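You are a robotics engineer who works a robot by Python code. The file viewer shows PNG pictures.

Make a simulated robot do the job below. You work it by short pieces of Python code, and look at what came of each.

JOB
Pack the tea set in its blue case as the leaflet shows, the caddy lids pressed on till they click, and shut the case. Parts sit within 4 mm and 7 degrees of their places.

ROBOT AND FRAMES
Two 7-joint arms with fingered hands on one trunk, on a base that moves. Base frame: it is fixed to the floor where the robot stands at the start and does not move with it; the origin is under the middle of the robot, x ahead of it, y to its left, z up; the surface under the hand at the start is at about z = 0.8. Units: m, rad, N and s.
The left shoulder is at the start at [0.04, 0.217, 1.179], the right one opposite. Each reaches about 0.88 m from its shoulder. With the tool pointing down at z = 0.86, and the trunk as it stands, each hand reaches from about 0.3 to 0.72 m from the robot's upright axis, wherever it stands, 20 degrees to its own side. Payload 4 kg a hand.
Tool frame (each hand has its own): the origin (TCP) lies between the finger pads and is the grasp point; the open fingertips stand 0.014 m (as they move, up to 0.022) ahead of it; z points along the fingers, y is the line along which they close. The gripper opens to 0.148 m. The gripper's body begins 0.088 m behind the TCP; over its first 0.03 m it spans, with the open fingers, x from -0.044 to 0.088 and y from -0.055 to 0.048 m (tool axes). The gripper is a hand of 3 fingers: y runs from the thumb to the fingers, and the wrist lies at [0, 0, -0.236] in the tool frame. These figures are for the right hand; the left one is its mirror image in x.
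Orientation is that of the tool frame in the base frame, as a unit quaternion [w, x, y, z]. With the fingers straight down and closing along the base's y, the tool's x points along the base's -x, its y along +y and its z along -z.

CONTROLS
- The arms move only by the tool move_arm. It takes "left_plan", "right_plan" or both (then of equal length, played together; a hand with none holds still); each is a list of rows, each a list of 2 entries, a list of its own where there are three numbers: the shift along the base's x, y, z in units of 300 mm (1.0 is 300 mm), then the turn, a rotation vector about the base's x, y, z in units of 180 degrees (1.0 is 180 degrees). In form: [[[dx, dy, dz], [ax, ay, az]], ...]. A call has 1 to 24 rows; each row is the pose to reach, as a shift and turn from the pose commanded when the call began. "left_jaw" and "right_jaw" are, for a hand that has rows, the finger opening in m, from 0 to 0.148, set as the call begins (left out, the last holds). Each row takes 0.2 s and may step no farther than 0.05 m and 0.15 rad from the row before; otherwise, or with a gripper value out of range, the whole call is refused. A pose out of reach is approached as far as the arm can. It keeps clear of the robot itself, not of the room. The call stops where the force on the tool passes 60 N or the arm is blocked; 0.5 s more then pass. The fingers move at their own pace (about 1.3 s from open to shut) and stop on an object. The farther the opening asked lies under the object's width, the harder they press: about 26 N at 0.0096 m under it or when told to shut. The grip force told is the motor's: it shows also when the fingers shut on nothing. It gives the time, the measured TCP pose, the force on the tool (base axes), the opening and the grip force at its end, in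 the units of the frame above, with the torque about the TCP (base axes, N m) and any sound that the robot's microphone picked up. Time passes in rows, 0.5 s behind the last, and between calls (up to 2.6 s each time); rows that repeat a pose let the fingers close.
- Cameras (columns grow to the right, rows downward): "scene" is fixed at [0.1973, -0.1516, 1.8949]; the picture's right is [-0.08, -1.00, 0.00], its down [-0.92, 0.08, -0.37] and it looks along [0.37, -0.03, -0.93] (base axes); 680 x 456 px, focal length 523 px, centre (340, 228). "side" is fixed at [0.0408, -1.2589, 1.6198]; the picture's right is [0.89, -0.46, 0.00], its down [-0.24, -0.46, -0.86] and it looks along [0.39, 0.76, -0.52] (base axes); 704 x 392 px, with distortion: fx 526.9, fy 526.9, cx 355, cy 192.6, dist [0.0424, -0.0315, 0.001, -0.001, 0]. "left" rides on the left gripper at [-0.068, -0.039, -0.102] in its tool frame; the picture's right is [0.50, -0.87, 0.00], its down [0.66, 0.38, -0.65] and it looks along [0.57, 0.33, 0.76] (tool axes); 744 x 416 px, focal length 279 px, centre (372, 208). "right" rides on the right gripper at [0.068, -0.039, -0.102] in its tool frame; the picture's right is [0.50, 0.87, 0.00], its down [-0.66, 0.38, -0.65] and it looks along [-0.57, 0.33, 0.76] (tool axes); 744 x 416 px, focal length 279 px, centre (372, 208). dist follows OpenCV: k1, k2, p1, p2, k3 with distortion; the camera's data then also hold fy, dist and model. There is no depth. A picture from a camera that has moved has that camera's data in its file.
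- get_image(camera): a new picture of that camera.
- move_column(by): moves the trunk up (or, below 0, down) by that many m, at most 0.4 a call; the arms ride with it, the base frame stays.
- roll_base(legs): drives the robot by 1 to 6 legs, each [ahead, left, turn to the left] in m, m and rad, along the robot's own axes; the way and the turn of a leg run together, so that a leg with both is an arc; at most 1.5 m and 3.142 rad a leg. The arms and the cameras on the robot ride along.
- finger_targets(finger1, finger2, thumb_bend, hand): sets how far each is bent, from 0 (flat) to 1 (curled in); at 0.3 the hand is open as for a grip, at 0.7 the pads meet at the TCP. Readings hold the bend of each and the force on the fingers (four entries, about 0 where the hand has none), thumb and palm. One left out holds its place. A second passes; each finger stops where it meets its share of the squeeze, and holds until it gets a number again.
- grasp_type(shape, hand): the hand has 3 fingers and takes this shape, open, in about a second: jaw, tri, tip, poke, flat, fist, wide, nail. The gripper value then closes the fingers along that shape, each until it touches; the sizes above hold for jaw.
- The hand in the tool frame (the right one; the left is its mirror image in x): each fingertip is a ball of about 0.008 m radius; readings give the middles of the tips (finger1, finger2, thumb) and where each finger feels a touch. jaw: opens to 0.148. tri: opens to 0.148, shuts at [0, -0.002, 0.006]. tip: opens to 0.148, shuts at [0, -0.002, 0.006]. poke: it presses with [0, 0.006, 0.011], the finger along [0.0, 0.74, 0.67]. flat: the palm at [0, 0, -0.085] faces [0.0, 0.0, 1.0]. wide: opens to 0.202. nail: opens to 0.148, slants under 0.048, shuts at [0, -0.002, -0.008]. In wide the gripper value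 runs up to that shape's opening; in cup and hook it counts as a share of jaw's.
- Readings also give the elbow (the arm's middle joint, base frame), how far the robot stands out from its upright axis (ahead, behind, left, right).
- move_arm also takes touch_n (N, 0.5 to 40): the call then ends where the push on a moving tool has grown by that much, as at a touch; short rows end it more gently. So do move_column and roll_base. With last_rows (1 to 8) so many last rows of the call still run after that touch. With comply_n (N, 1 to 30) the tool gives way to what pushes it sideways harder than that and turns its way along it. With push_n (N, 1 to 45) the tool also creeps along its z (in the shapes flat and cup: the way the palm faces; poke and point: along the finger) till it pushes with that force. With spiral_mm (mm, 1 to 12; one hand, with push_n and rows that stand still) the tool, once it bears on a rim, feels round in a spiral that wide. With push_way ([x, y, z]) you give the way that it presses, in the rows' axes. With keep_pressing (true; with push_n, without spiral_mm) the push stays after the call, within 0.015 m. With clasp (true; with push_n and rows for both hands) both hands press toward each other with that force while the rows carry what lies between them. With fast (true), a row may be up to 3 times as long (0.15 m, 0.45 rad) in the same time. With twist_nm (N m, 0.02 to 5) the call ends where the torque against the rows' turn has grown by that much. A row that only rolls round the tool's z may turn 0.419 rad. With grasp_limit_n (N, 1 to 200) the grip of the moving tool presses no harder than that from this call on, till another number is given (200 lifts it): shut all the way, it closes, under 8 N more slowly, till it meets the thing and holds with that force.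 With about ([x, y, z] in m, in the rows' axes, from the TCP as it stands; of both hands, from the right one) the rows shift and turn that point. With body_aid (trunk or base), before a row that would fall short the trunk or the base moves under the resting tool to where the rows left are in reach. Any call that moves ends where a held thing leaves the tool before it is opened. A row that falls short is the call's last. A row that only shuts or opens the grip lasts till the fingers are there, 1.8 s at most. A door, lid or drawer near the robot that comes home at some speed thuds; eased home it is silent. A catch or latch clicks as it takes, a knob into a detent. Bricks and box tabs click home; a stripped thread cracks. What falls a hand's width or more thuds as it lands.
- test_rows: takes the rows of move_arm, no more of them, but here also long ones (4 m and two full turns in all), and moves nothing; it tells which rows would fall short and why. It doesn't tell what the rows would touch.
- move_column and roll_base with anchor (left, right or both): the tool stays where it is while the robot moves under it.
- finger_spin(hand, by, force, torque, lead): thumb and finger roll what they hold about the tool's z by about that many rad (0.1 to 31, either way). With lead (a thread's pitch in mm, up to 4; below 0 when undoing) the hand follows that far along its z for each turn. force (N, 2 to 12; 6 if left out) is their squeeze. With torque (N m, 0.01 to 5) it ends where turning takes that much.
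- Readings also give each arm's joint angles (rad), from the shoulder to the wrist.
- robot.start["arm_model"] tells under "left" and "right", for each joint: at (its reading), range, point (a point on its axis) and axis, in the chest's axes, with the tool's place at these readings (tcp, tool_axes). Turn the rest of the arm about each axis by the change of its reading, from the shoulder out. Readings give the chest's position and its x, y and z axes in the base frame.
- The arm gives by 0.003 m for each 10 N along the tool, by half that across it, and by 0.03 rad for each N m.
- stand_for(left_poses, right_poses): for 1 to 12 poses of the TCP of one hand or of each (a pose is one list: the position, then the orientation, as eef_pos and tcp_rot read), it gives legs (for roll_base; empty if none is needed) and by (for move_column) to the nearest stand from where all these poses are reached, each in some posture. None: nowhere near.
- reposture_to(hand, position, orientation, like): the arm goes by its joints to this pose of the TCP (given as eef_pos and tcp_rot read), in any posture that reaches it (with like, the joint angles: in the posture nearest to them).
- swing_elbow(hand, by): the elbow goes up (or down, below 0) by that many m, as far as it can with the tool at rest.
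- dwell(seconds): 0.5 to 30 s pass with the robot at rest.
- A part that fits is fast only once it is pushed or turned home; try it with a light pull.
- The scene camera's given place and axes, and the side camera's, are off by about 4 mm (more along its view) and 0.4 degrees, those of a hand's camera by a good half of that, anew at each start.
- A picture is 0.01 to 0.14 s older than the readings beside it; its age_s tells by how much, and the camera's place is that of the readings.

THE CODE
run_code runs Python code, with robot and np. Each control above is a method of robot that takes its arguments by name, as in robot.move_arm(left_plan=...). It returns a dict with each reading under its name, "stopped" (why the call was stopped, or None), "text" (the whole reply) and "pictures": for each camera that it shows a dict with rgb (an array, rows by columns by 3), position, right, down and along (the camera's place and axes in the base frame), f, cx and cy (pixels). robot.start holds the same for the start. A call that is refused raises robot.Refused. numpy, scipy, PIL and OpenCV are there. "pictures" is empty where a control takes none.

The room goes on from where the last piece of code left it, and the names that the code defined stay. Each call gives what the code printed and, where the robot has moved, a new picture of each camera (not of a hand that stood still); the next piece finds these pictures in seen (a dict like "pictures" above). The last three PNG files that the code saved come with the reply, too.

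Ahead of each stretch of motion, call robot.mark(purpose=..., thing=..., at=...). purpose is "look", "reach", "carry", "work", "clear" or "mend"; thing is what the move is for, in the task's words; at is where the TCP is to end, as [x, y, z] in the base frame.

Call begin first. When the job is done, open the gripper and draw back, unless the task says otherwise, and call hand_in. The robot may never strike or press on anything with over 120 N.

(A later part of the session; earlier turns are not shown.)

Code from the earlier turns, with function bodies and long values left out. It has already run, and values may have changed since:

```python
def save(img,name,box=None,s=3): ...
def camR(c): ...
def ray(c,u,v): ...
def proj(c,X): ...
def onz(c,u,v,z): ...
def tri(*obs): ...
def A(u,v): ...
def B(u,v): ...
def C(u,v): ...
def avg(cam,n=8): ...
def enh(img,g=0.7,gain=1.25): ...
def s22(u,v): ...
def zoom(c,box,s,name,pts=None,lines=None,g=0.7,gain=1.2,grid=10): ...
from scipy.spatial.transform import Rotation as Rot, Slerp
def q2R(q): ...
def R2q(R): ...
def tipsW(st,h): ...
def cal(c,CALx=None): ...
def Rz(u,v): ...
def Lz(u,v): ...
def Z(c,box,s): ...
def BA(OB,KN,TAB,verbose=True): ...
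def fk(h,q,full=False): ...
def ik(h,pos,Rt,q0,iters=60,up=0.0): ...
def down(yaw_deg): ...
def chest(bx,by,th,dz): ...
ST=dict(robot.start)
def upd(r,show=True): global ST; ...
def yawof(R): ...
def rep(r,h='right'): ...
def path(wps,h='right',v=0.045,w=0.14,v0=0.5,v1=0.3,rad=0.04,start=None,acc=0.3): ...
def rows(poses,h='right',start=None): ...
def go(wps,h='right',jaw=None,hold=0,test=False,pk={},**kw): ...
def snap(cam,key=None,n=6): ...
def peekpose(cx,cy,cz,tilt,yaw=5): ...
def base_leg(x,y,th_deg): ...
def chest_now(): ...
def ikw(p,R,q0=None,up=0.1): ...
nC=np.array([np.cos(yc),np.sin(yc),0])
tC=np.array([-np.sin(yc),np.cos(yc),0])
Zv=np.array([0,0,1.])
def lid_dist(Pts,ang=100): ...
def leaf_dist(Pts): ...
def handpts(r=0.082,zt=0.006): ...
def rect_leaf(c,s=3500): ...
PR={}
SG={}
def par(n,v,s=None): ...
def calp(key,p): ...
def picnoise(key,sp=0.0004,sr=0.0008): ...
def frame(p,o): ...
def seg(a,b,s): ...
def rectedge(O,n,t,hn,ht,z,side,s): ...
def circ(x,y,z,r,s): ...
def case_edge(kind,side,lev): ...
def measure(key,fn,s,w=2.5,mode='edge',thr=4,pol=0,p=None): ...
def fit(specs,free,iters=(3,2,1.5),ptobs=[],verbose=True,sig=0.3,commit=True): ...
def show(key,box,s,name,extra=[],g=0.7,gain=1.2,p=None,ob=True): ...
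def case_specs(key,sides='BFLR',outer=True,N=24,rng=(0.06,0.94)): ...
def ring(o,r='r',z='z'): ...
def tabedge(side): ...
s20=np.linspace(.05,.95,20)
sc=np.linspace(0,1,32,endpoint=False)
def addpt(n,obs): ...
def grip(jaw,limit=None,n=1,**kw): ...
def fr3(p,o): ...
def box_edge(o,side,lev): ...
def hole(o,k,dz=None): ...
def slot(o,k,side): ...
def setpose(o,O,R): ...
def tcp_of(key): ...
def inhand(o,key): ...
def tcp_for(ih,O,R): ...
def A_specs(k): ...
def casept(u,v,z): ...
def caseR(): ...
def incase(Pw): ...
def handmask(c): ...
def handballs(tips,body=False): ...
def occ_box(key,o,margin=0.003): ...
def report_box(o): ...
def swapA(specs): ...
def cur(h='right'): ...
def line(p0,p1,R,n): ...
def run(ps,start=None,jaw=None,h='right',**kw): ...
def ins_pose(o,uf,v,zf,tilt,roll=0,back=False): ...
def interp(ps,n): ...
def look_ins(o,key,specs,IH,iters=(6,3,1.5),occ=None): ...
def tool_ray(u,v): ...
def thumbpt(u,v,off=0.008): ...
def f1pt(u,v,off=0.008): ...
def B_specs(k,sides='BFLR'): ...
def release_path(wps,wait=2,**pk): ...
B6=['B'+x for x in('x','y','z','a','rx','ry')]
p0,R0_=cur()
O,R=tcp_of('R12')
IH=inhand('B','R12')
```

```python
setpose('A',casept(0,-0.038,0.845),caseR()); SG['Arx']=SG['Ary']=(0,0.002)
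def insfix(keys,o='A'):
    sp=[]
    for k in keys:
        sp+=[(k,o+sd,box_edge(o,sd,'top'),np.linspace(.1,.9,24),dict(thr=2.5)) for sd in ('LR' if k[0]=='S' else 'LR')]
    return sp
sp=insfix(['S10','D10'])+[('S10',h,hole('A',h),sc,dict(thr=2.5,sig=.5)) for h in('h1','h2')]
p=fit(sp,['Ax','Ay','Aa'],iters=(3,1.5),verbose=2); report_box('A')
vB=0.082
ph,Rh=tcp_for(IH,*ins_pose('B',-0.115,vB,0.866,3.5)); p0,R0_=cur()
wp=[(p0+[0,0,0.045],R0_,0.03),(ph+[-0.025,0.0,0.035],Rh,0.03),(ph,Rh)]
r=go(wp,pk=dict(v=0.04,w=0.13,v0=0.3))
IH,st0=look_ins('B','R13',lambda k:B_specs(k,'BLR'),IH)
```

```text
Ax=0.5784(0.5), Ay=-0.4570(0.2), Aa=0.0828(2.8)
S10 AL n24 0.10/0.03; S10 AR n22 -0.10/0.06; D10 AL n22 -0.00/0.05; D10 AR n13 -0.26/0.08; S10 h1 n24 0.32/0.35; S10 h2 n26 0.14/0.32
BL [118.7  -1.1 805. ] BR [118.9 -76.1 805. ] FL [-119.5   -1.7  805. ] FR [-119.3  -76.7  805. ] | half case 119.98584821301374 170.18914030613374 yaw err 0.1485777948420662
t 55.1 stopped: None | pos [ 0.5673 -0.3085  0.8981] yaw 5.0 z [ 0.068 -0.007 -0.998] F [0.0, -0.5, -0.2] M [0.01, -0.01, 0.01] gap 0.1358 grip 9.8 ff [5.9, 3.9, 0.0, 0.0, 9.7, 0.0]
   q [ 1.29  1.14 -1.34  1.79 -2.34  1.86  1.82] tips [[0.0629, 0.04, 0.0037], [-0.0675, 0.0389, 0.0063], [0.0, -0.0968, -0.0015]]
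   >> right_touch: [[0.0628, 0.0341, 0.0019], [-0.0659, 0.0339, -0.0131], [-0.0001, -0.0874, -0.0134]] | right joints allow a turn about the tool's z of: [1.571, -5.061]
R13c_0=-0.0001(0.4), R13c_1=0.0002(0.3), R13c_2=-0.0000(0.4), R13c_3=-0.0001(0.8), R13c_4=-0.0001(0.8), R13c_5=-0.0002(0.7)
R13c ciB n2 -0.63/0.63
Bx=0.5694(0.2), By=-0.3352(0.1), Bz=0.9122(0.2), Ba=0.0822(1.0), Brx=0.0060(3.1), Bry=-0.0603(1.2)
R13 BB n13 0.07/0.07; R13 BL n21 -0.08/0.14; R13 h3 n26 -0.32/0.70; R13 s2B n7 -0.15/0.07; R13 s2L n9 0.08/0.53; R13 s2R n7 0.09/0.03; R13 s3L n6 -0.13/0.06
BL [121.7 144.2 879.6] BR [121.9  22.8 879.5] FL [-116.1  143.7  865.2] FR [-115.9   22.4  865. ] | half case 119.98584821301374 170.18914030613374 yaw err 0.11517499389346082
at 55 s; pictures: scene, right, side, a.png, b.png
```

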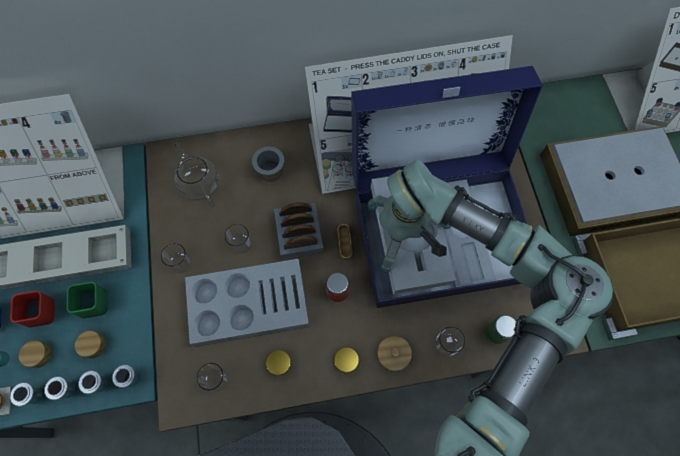

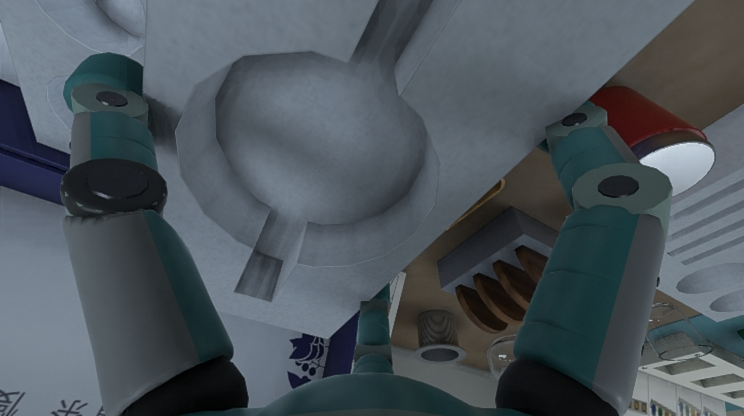

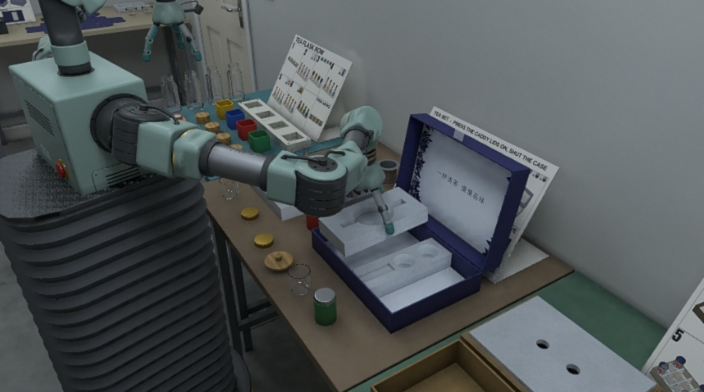

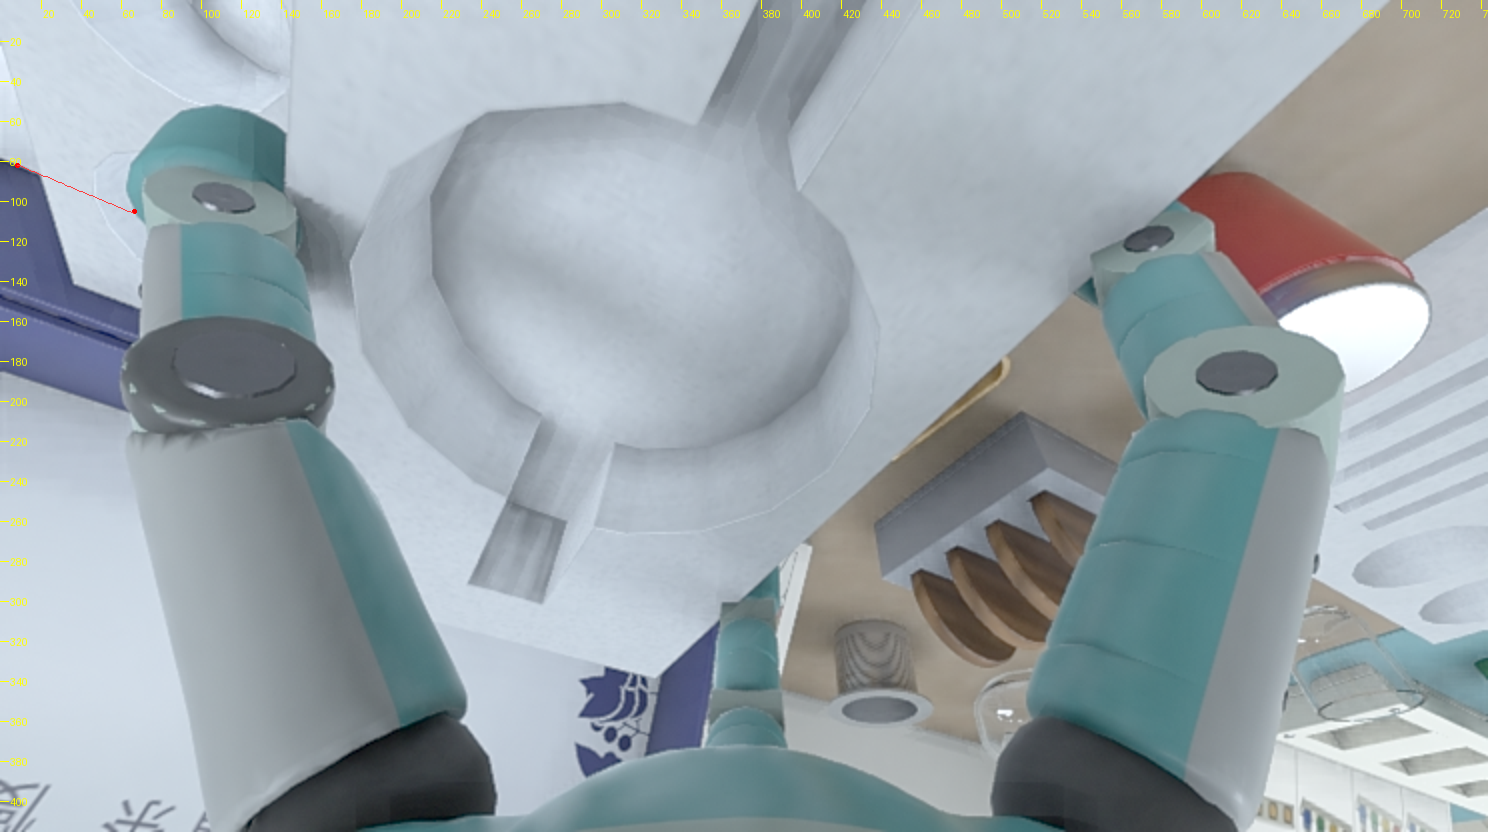

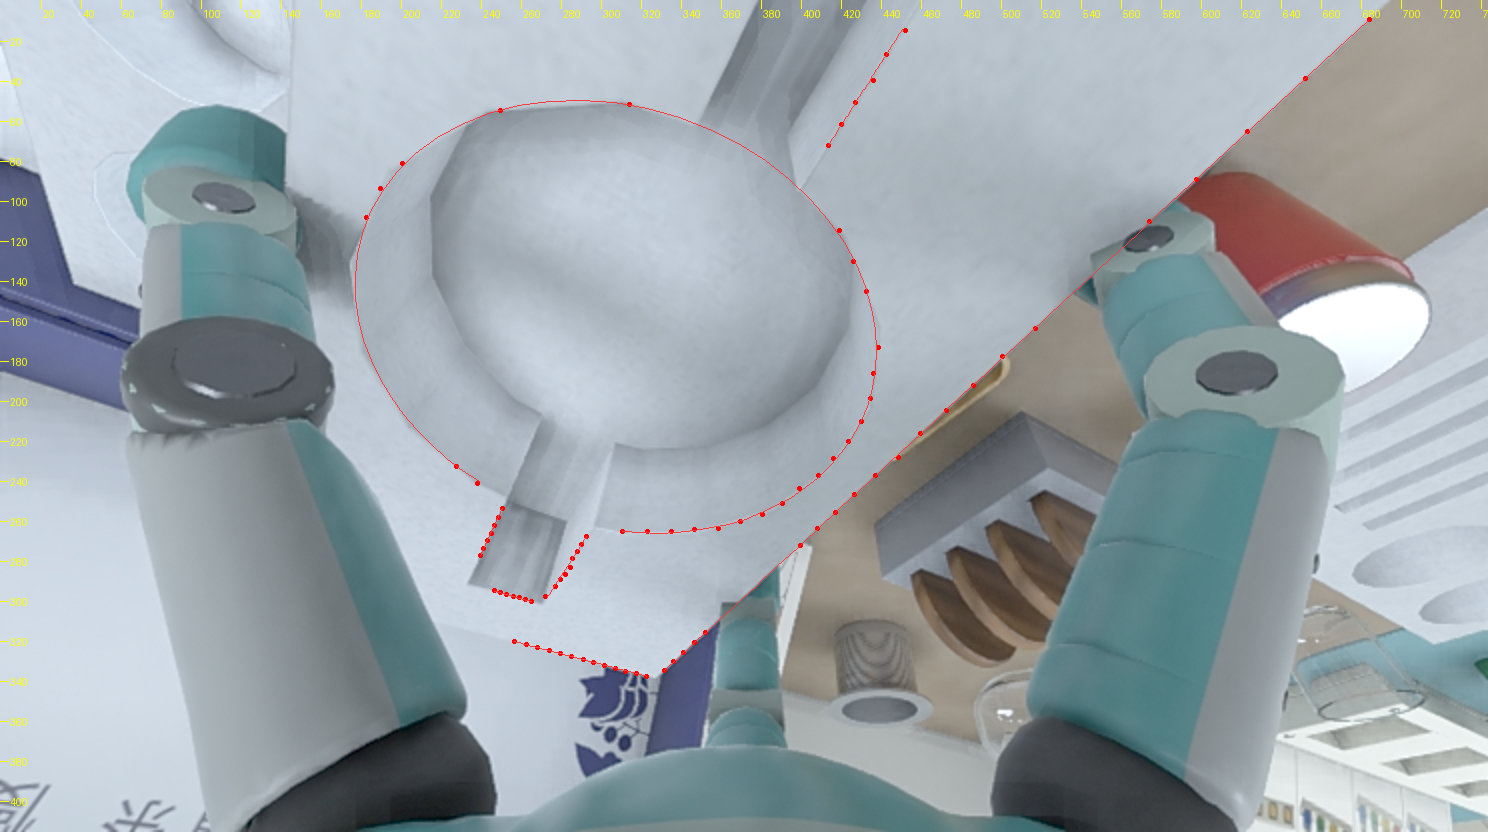

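```python
vB=0.0815
K=[st0]+[tcp_for(IH,*ins_pose('B',*a)) for a in [(-0.1165,vB,0.846,3.4),(-0.1205,vB,0.8455,3.2),(-0.1208,vB,0.842,0.5),(-0.1197,vB,0.830,0.1)]]
r=run(interp(K,[4,2,4,3]),start=st0,touch_n=5)
IH,st0=look_ins('B','R14',lambda k:B_specs(k,'BLR'),IH)
```

```text
t 58.1 stopped: None | pos [ 0.5656 -0.3101  0.8568] yaw 4.9 z [ 0.01 -0.01 -1.  ] F [0.5, 1.2, 1.0] M [0.02, -0.03, 0.0] gap 0.1358 grip 10.3 ff [6.0, 4.0, 0.0, 0.0, 9.7, 0.0]
   q [ 1.21  1.11 -1.35  1.71 -2.32  1.8   1.81] tips [[0.0629, 0.04, 0.0037], [-0.0664, 0.0403, 0.0054], [0.0, -0.0968, -0.0015]]
   >> right_touch: [[0.0633, 0.034, 0.0008], [-0.0659, 0.0336, -0.0119], [0.0002, -0.0872, -0.0135]] | right joints allow a turn about the tool's z of: [1.571, -4.887]
R14c_0=-0.0006(0.3), R14c_1=-0.0008(0.3), R14c_2=0.0003(0.4), R14c_3=0.0001(0.8), R14c_4=-0.0003(0.8), R14c_5=-0.0006(0.8)
R14c coL n25 0.06/0.18
Bx=0.5698(0.2), By=-0.3374(0.1), Bz=0.8705(0.1), Ba=0.0819(0.8), Brx=-0.0034(1.6), Bry=0.0010(0.9)
R14 BB n13 0.10/0.09; R14 BL n22 -0.11/0.05; R14 BR n2 -0.02/0.06; R14 h3 n27 -0.05/0.41; R14 s2B n7 -0.51/0.03; R14 s2L n9 0.07/0.20; R14 s2R n7 0.13/0.03; R14 s3L n6 -0.06/0.02
BL [119.7 141.7 830.1] BR [119.9  20.4 830.5] FL [-118.5  141.3  830.4] FR [-118.3   20.   830.8] | half case 119.98584821301374 170.18914030613374 yaw err 0.09724536008685157
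at 58 s; pictures: scene, right, side, a.png, b.png
```

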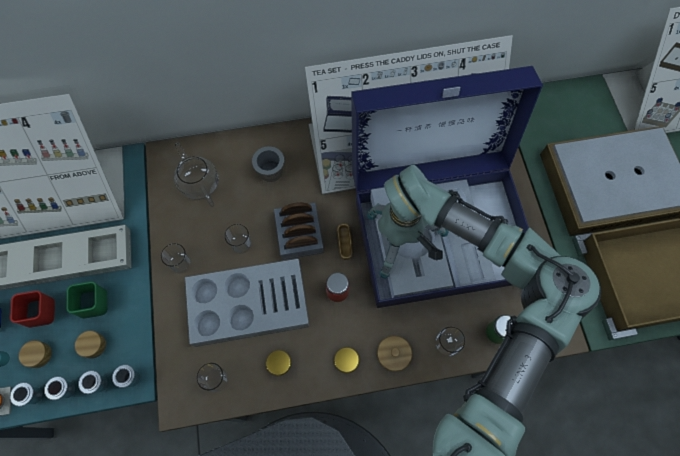

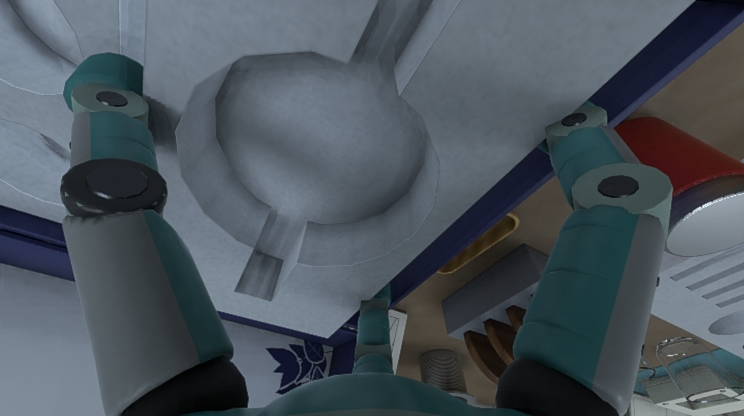

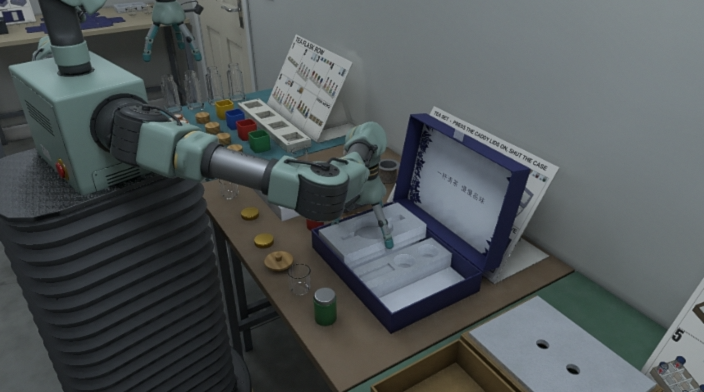

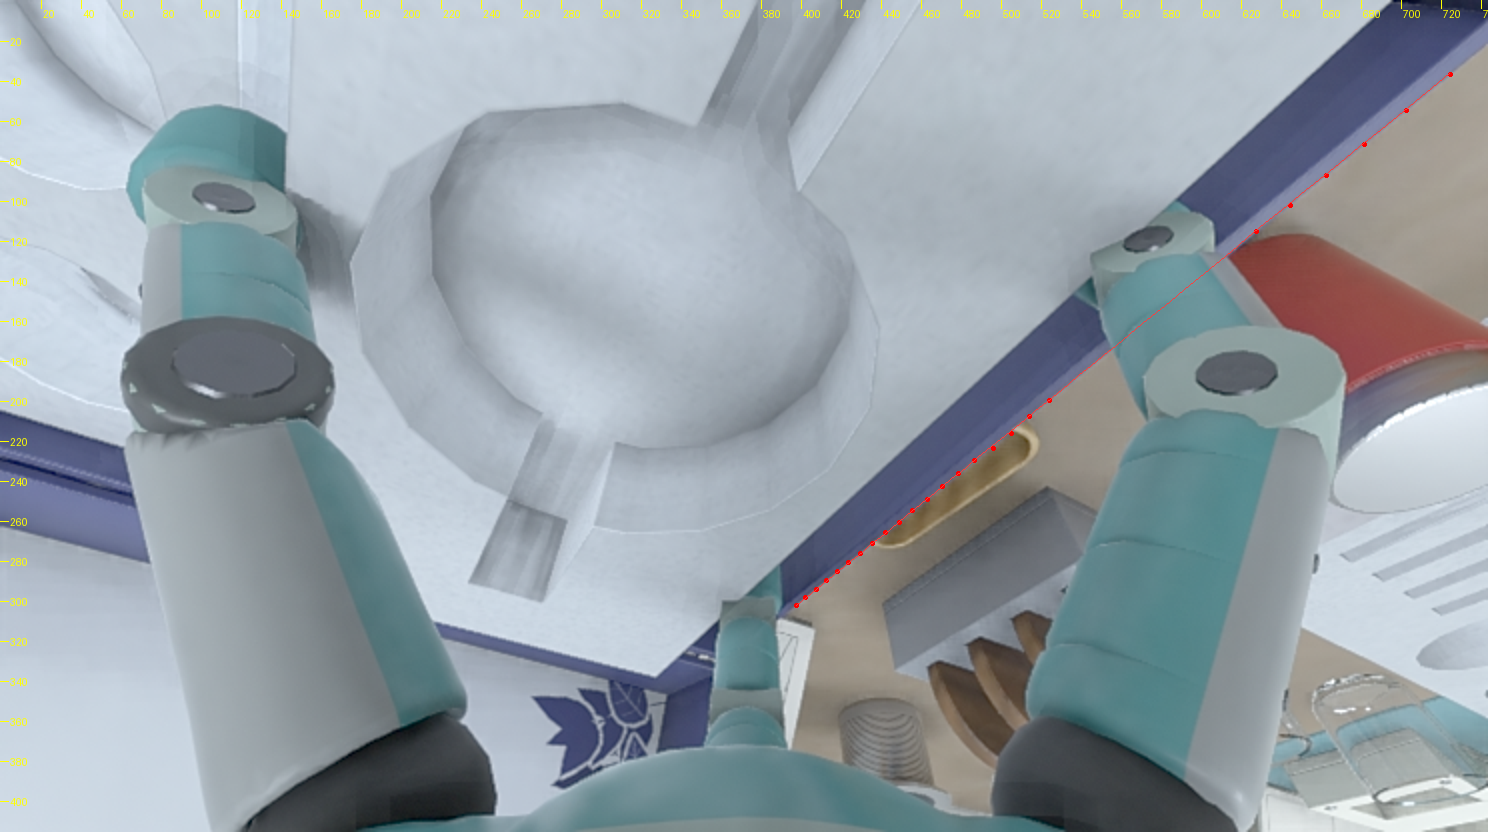

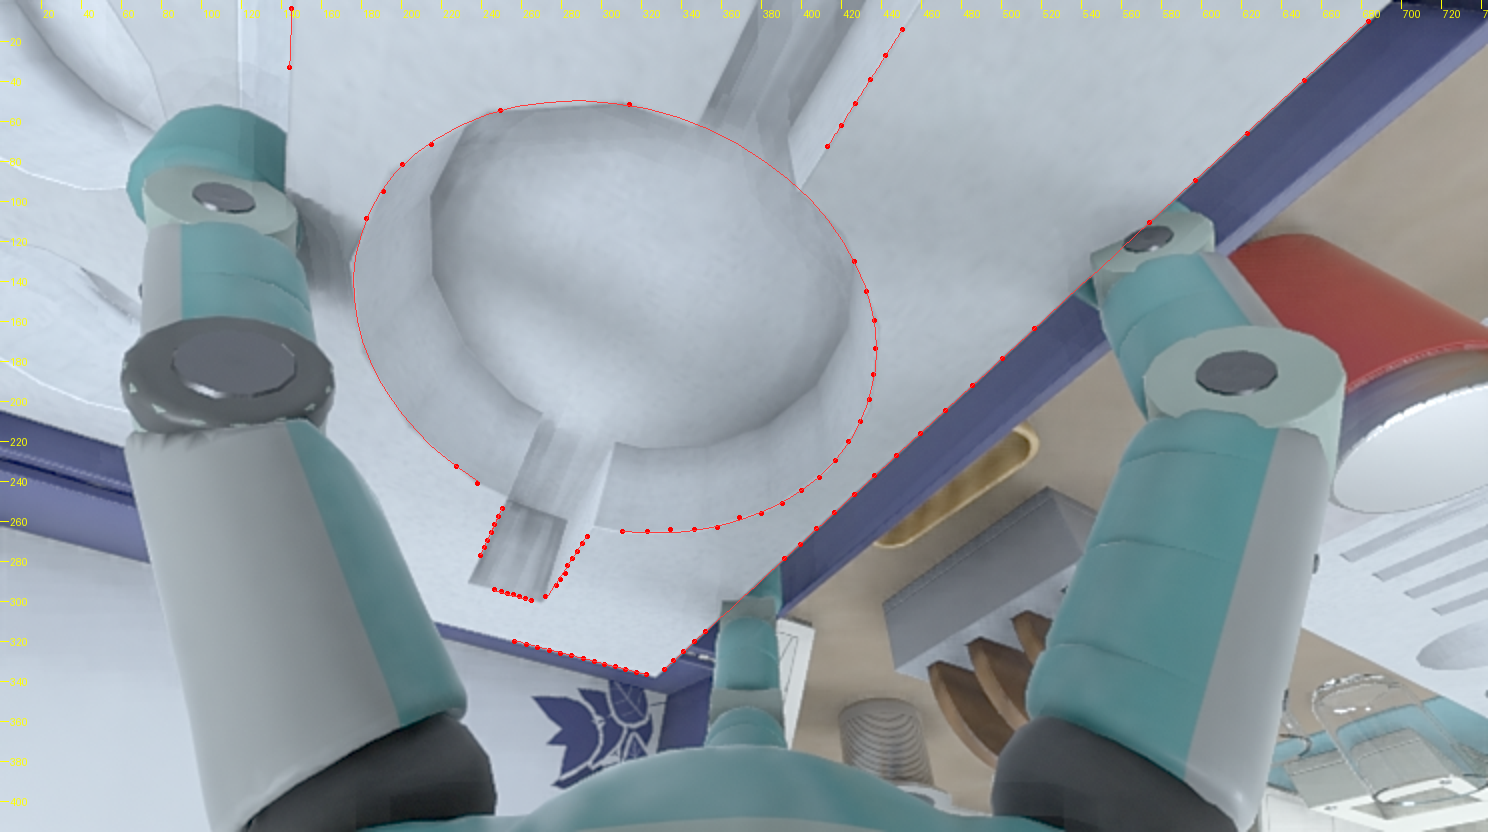

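```python
K=[st0]+[tcp_for(IH,*ins_pose('B',*a)) for a in [(-0.1197,0.083,0.820,0.0),(-0.1197,0.083,0.803,0.0)]]
r=run(interp(K,[2,4]),start=st0,touch_n=4)
p0,R0_=cur(); print(incase(p0))
Rp=Rot.from_rotvec(np.radians(15)*nC)*down(np.degrees(PR['ca'])); print(Rp.apply([0,0,1]))
th=np.array([0,-0.100,-0.006])
pa=casept(0,-0.076-0.009-0.012,0.866)-Rp.apply(th)
robot.mark(purpose='reach',thing='caddy insert, to slide both inserts to the left wall',at=(pa-[0,0,0.036]).round(4).tolist())
ps=release_path([(p0+[0,0,0.05],R0_,0.015),(pa+[0,0,0.01],Rp,0.02),(pa,Rp)],wait=4,v=0.035); print(len(ps))
r=run(ps,jaw=0.184)
snap('right','R15'); snap('scene','S15'); snap('side','D15')
p0,R0_=cur(); print([incase(p0+R0_.apply(t)) for t in ST['right_fingertips']])
```

```text
t 60.4 stopped: stopped in row 6 (right hand): the force on the tool changed by as much as was asked; the commanded pose now lies on the row's line, as far along as the tool got | pos [ 0.564  -0.3065  0.8324] yaw 4.9 z [ 0.01  -0.006 -1.   ] F [0.8, 0.2, 1.5] M [0.06, -0.02, 0.04] gap 0.1358 grip 10.3 ff [5.8, 4.3, 0.0, 0.1, 9.9, 0.1]
   q [ 1.15  1.09 -1.34  1.69 -2.33  1.74  1.83] tips [[0.0629, 0.04, 0.0037], [-0.0664, 0.0403, 0.0054], [0.0, -0.0968, -0.0015]]
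   >> right_touch: [[0.063, 0.0335, 0.0022], [-0.0656, 0.0328, -0.0131], [0.0005, -0.0872, -0.0133]] | right joints allow a turn about the tool's z of: [1.571, -5.061] | stopped in row 6 (right hand): the force on the tool changed by as much as was asked; the commanded pose now lies on the row's line, as far along as the tool got
[-0.0026  0.1122  0.8324]
[-0.0199  0.2581 -0.9659]
11
t 64.1 stopped: None | pos [ 0.5748 -0.4169  0.886 ] yaw 4.5 z [-0.026  0.257 -0.966] F [0.8, -0.1, -0.2] M [0.0, -0.02, -0.01] gap 0.1853 grip 0.1 ff [0.0, 0.0, 0.0, 0.0, 0.1, 0.1]
   q [ 1.15  1.31 -1.23  1.4  -1.93  1.7   1.32] tips [[0.0873, 0.0499, -0.0064], [-0.0858, 0.05, -0.0061], [-0.0002, -0.1003, -0.0061]]
   >> right joints allow a turn about the tool's z of: [1.745, -4.363]
[array([-0.0878,  0.0479,  0.9056]), array([0.0853, 0.048 , 0.9043]), array([-0.0006, -0.0972,  0.866 ])]
at 64 s; pictures: scene, right, side
```

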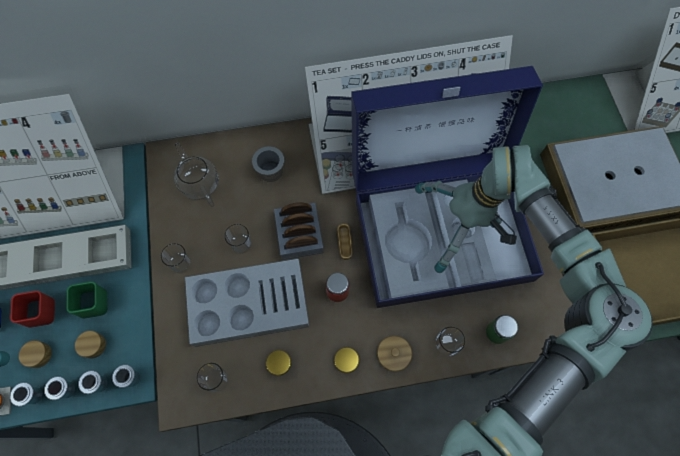

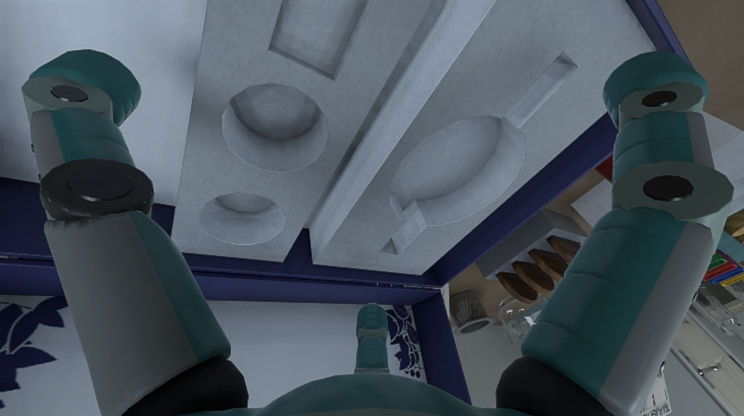

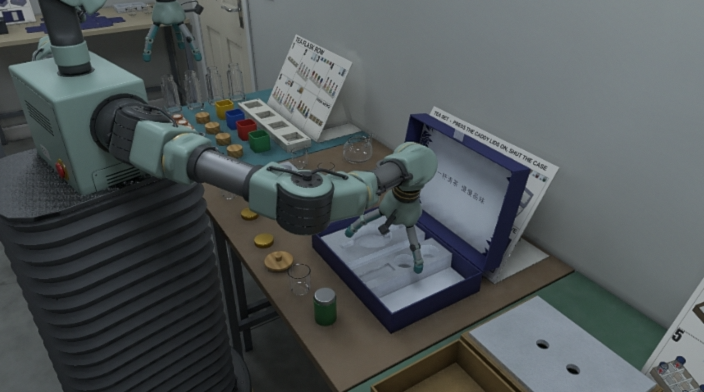

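```python
setpose('B',casept(0,0.083,0.845),caseR()); SG['Brx']=SG['Bry']=(0,0.01); picnoise('R15')
p=fit(A_specs('R15')+B_specs('R15'),['Ax','Ay','Aa','Az','Bx','By','Ba','Bz'],iters=(6,3,1.5),verbose=1); report_box('A'); report_box('B')
p0,R0_=cur(); tp=p0+R0_.apply(ST['right_fingertips'][2])
q1=p0+casept(0,-0.094,0.831)-tp; q2=p0+casept(0,-0.0352,0.831)-tp
robot.mark(purpose='work',thing='slide the teapot and caddy inserts to the left wall',at=q2.round(4).tolist())
ps=path([(q1,R0_,0.006),(q2,R0_)],v=0.008,v0=1,v1=0.6); print(len(ps))
r=run(ps,touch_n=3.5)
snap('right','R16'); picnoise('R16'); p0,R0_=cur(); print([incase(p0+R0_.apply(t)) for t in ST['right_fingertips']])
setpose('B',casept(0,0.108,0.845),caseR()); setpose('A',casept(0,0.010,0.845),caseR())
p=fit(A_specs('R16')+B_specs('R16'),['Ax','Ay','Aa','Az','Bx','By','Ba','Bz'],iters=(6,3,1.5),verbose=2); report_box('A'); report_box('B'); show('R16',(0,0,744,416),2,'a.png',g=.55)
```

```text
Ax=0.5782(0.2), Ay=-0.4568(0.0), Aa=0.0799(1.1), Az=0.8449(0.1), Bx=0.5673(0.0), By=-0.3334(0.1), Ba=0.0763(1.0), Bz=0.8445(0.1)
BL [118.7  -1.3 804.9] BR [118.7 -76.3 804.9] FL [-119.6   -1.2  804.9] FR [-119.6  -76.2  804.9] | half case 119.98584821301374 170.18914030613374 yaw err -0.01588243123696697
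BL [117.9 145.3 804.5] BR [117.4  24.  804.5] FL [-120.4  146.3  804.5] FR [-120.8   24.9  804.5] | half case 119.98584821301374 170.18914030613374 yaw err -0.2216060312384046
13
t 68.2 stopped: None | pos [ 0.571  -0.3569  0.8506] yaw 4.3 z [-0.026  0.255 -0.967] F [-0.7, 0.6, 0.1] M [-0.03, 0.02, 0.0] gap 0.1853 grip 0.0 ff [0.1, 0.0, 0.0, 0.0, 0.2, 0.1]
   q [ 1.07  1.23 -1.22  1.52 -1.96  1.58  1.54] tips [[0.0873, 0.0499, -0.0064], [-0.0858, 0.05, -0.0061], [-0.0002, -0.1003, -0.0061]]
   >> right joints allow a turn about the tool's z of: [1.396, -4.538]
[array([-0.0867,  0.1083,  0.8701]), array([0.0864, 0.108 , 0.8688]), array([ 0.0002, -0.0371,  0.8308])]
Ax=0.5757(0.2), Ay=-0.4094(0.1), Aa=0.0787(0.9), Az=0.8454(0.1), Bx=0.5665(0.0), By=-0.3117(0.1), Ba=0.0802(0.9), Bz=0.8459(0.1)
R16 AB n4 0.20/0.04; R16 AL n22 -0.13/0.11; R16 h1 n13 -0.44/0.39; R16 h2 n24 -0.28/0.69; R16 sL n7 -0.01/0.06; R16 sR n4 0.23/0.19; R16 BB n23 -0.12/0.06; R16 BF n8 -0.04/0.05; R16 BL n21 0.24/0.08; R16 BR n24 -0.51/0.10; R16 h3 n39 -0.20/0.21; R16 s2B n7 -1.10/0.20; R16 s2L n10 0.14/0.03; R16 s2R n10 -0.04/0.08; R16 s3F n8 0.13/0.04; R16 s3L n10 -0.17/0.04; R16 s3R n10 0.50/0.38
BL [120.   46.1 805.4] BR [119.9 -28.9 805.4] FL [-118.3   46.4  805.4] FR [-118.4  -28.6  805.4] | half case 119.98584821301374 170.18914030613374 yaw err -0.08459430747108503
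BL [118.7 167.5 805.9] BR [118.7  46.2 805.9] FL [-119.6  167.5  805.9] FR [-119.6   46.2  805.9] | half case 119.98584821301374 170.18914030613374 yaw err -0.0007502720427060312
at 68 s; pictures: scene, right, side, a.png
```

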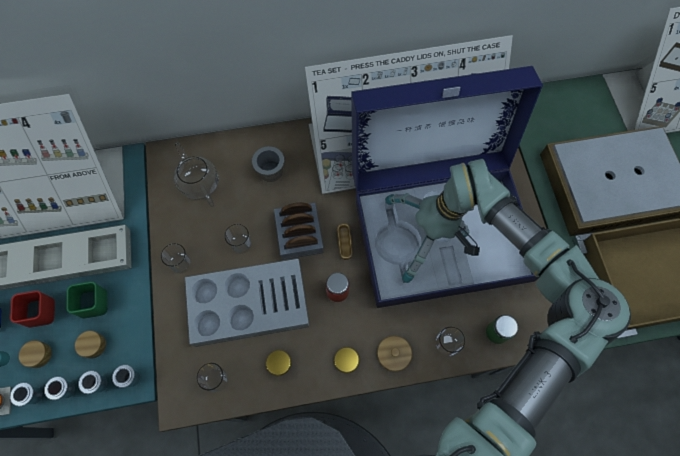

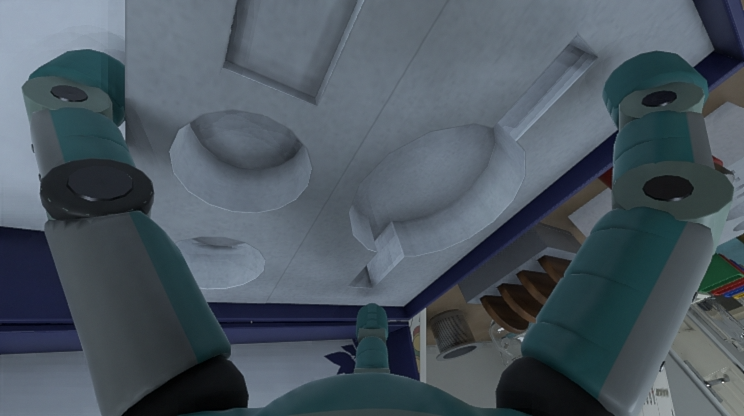

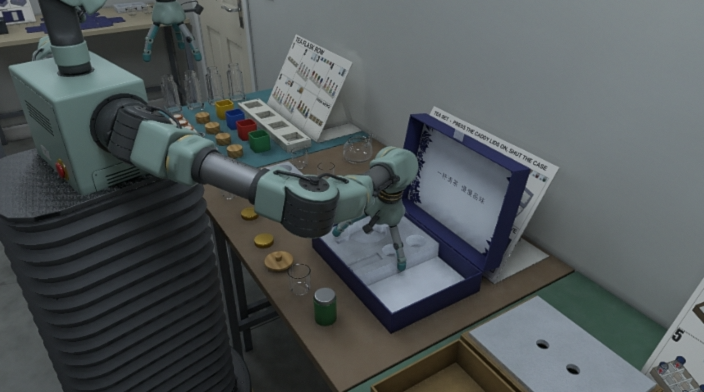

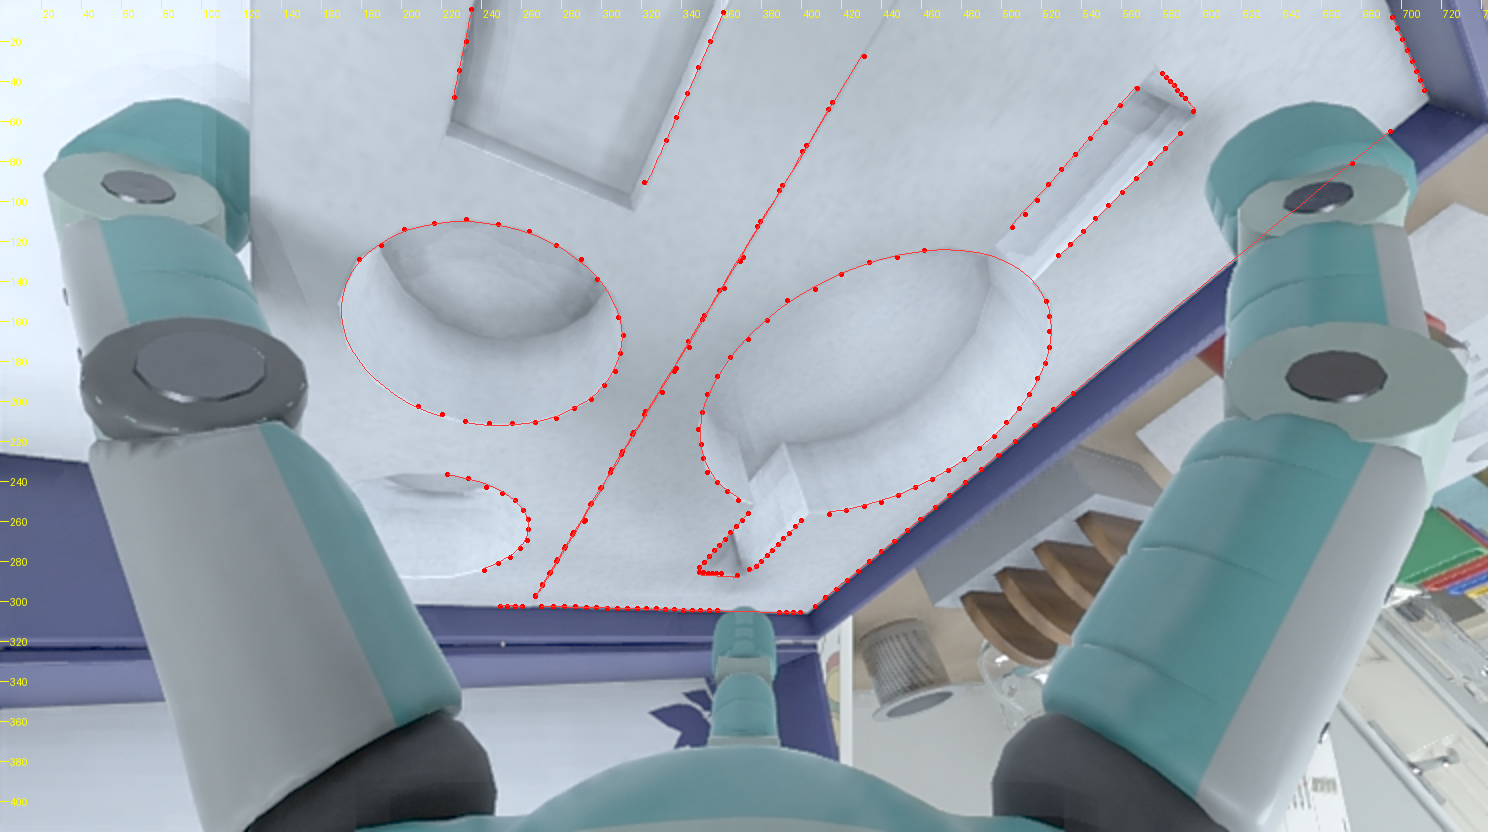

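```python
snap('scene','S16'); snap('side','D16')
par('Cz',0.8402); par('Crx',0,0.001); par('Cry',0,0.001); PR['Cy']=0.015
O,R=fr3(PR,'C'); Sc=calp('S16',PR)
for k,uv in dict(q1=(205,291),q2=(208,323),q3=(238,286),q4=(241.5,317)).items():
    q=R.inv().apply(onz(Sc,*uv,0.84)-O); par(k+'u',q[0]);par(k+'v',q[1]);par(k+'r',0.026)
for k,uv in dict(t1=(263,297),t2=(273.5,295.5),t3=(284.5,294),t4=(295.5,292)).items():
    q=R.inv().apply(onz(Sc,*uv,0.84)-O); par(k+'u',q[0]);par(k+'v',q[1]);par(k+'W',0.009);par(k+'L',0.072)
QS=['q1','q2','q3','q4']; TS=['t1','t2','t3','t4']
def C_specs(k,sides='BFLR',slots=True): return [(k,'C'+sd,box_edge('C',sd,'top'),np.linspace(.03,.97,30),dict(thr=2.5)) for sd in sides]+[(k,h,hole('C',h),sc,dict(thr=2.5,sig=.5)) for h in QS]+([(k,h+sd,slot('C',h,sd),np.linspace(.1,.9,10 if sd in 'BF' else 3),dict(thr=2.5,sig=.5,ws=.7)) for h in TS for sd in 'BFLR'] if slots else [])
p=fit(C_specs('S16','BLR')+[('D16','CL',box_edge('C','L','bot'),s20,dict(thr=3)),('D16','CF',box_edge('C','F','bot'),s20[10:],dict(thr=3))][:0],['Cx','Cy','Ca','CL']+[k+x for k in QS for x in 'uvr']+[k+x for k in TS for x in 'uvWL'],iters=(2.5,1.5),verbose=1)
show('S16',(175,250,320,350),10,'a.png',g=0.8,gain=1.4)
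```

```text
Cx=0.4704(0.2), Cy=0.0157(0.2), Ca=1.6554(2.2), CL=0.1399(0.3), q1u=0.0817(0.7), q1v=-0.0338(0.6), q1r=0.0260(0.4), q2u=0.0817(0.7), q2v=0.0340(0.6), q2r=0.0261(0.4), q3u=0.0136(0.7), q3v=-0.0339(0.6), q3r=0.0260(0.4), q4u=0.0135(0.7), q4v=0.0342(0.5), q4r=0.0260(0.4), t1u=-0.0359(0.4), t1v=-0.0003(0.5), t1W=0.0055(0.5), t1L=0.0727(0.9), t2u=-0.0585(0.4), t2v=-0.0002(0.5), t2W=0.0064(0.5), t2L=0.0721(0.9), t3u=-0.0810(0.4), t3v=-0.0000(0.5), t3W=0.0073(0.5), t3L=0.0724(0.9), t4u=-0.1038(0.4), t4v=-0.0001(0.5), t4W=0.0080(0.5), t4L=0.0721(0.9)
at 68 s; pictures: a.png
```

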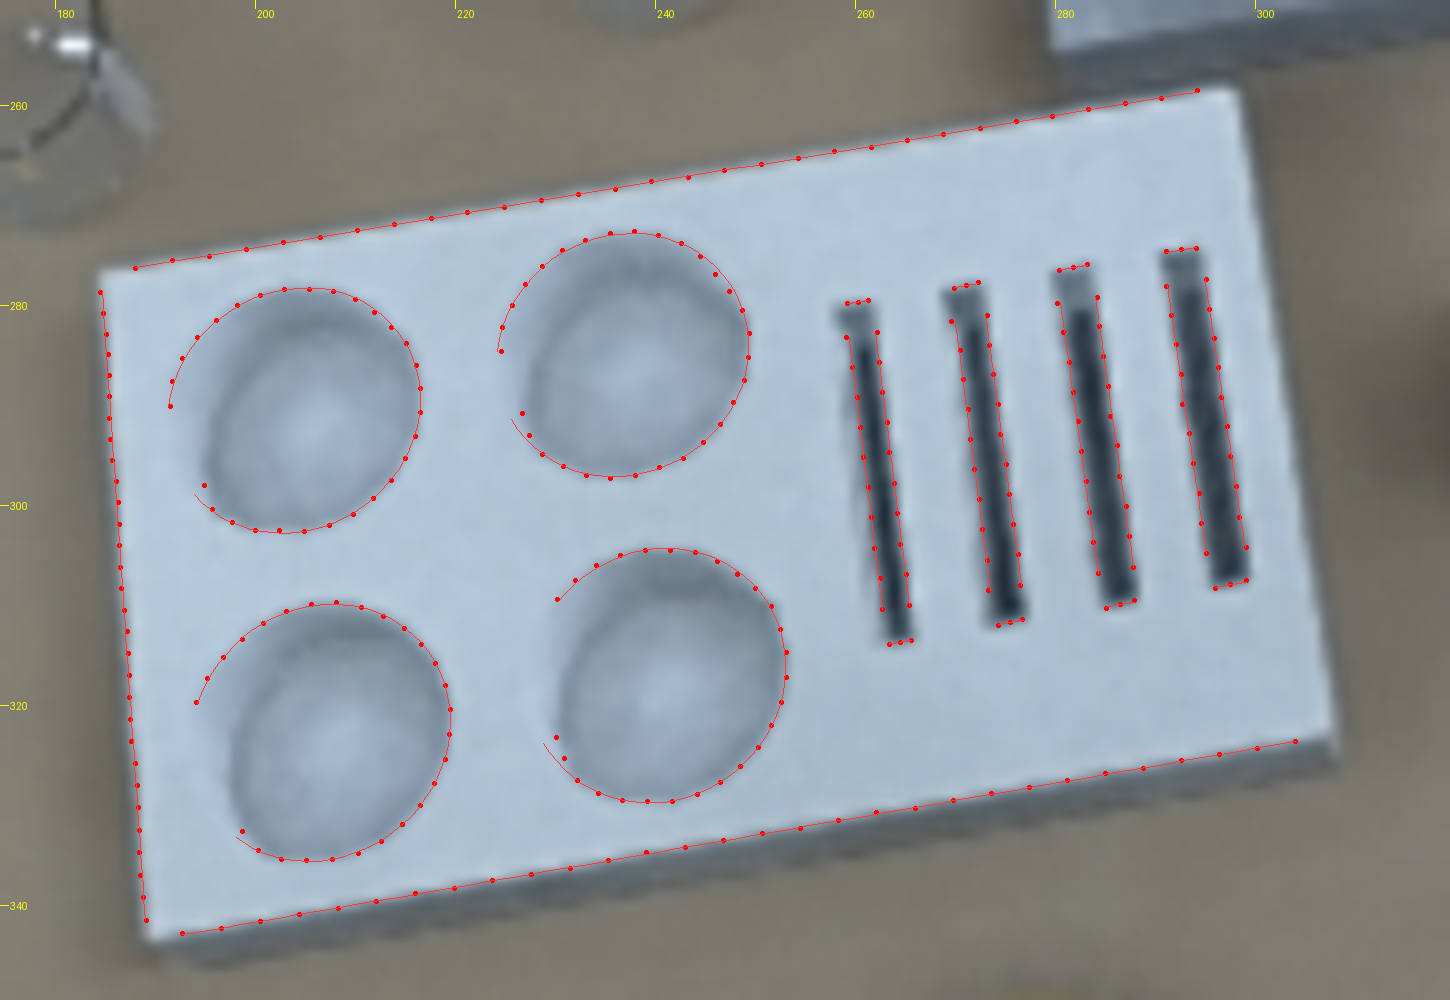

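```python
p0,R0_=cur()
ps=[(p0+tC*0.0012,R0_),(p0+tC*0.0024,R0_),(p0+tC*0.0024,R0_),(p0+tC*0.0024,R0_),(p0-tC*0.003+Zv*0.003,R0_),(p0-tC*0.006+Zv*0.02,R0_),(p0-tC*0.002+Zv*0.045,R0_)]
r=run(ps); snap('right','R17'); picnoise('R17')
O,R=fr3(PR,'C'); e=np.array([1,1,0])/np.sqrt(2)
gC=O+R.apply(np.array([PR['q3u'],PR['q3v'],0])+0.029*e); gC[2]=0.832; RC=down(np.degrees(PR['Ca'])-45); print(gC)
robot.mark(purpose='reach',thing='cup insert',at=gC.round(4).tolist())
p0,R0_=cur()
r=go([(p0+[-0.03,0.08,0.05],down(15),0.05),(gC+[0,-0.04,0.095],RC,0.04),(gC+[0,0,0.045],RC)],jaw=0.084)
snap('right','R18'); picnoise('R18'); snap('scene','S18'); snap('side','D18')
p=fit(C_specs('R18','BLR'),['Cx','Cy','Ca','Cz','CL']+[k+x for k in TS for x in 'uW'],iters=(5,2.5,1.5),verbose=2); show('R18',(0,0,744,416),2,'a.png',g=.55)
p=fit(A_specs('R17')+B_specs('R17'),['Ax','Ay','Aa','Az','Bx','By','Ba','Bz'],iters=(6,3,1.5),verbose=1); report_box('A'); report_box('B')
```

```text
t 70.2 stopped: None | pos [ 0.5713 -0.3597  0.897 ] yaw 4.5 z [-0.024  0.255 -0.967] F [-0.1, 0.3, 0.7] M [-0.01, 0.0, 0.0] gap 0.1853 grip 0.0 ff [0.1, 0.0, 0.1, 0.1, 0.0, 0.0]
   q [ 1.17  1.26 -1.2   1.54 -1.98  1.72  1.51] tips [[0.0873, 0.0499, -0.0064], [-0.0858, 0.05, -0.0061], [-0.0002, -0.1003, -0.0061]]
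   >> right joints allow a turn about the tool's z of: [1.571, -4.538]
[0.4809 0.0507 0.832 ]
t 74.2 stopped: None | pos [0.4806 0.052  0.8744] yaw 49.5 z [-0.003  0.001 -1.   ] F [-0.2, 1.1, -0.2] M [0.0, 0.02, 0.0] gap 0.0838 grip 0.1 ff [0.1, 0.0, 0.1, 0.0, 0.1, 0.1]
   q [ 1.35  0.3  -1.48  1.62 -2.42  1.95  1.67] tips [[0.0427, 0.024, 0.0055], [-0.0425, 0.0256, 0.0055], [-0.001, -0.0503, 0.0068]]
   >> right joints allow a turn about the tool's z of: [1.571, -4.887]
Cx=0.4704(0.0), Cy=0.0150(0.2), Ca=1.6546(0.9), Cz=0.8402(0.2), CL=0.1396(0.2), t1u=-0.0352(0.2), t1W=0.0072(0.1), t2u=-0.0585(0.0), t2W=0.0064(0.0), t3u=-0.0810(0.0), t3W=0.0073(0.0), t4u=-0.1038(0.0), t4W=0.0080(0.0)
R18 CB n23 -0.09/0.03; R18 CL n7 -0.01/0.04; R18 CR n18 0.01/0.05; R18 q1 n27 -0.40/0.31; R18 q2 n19 -0.48/0.26; R18 q3 n20 -0.58/0.37; R18 q4 n21 -0.80/0.36; R18 t1B n6 -0.03/0.03; R18 t1F n2 -0.00/0.09; R18 t1R n3 0.07/0.04
Ax=0.5755(0.3), Ay=-0.4072(0.1), Aa=0.0933(1.4), Az=0.8446(0.2), Bx=0.5652(0.1), By=-0.3091(0.1), Ba=0.0802(1.1), Bz=0.8457(0.1)
BL [119.5  50.  804.6] BR [120.5 -25.  804.6] FL [-118.8   46.8  804.6] FR [-117.8  -28.1  804.6] | half case 119.98584821301374 170.18914030613374 yaw err 0.7541903644547707
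BL [117.5 170.3 805.7] BR [117.5  48.9 805.7] FL [-120.8  170.3  805.7] FR [-120.8   48.9  805.7] | half case 119.98584821301374 170.18914030613374 yaw err 0.00167849620931213
at 74 s; pictures: scene, right, side, a.png
```

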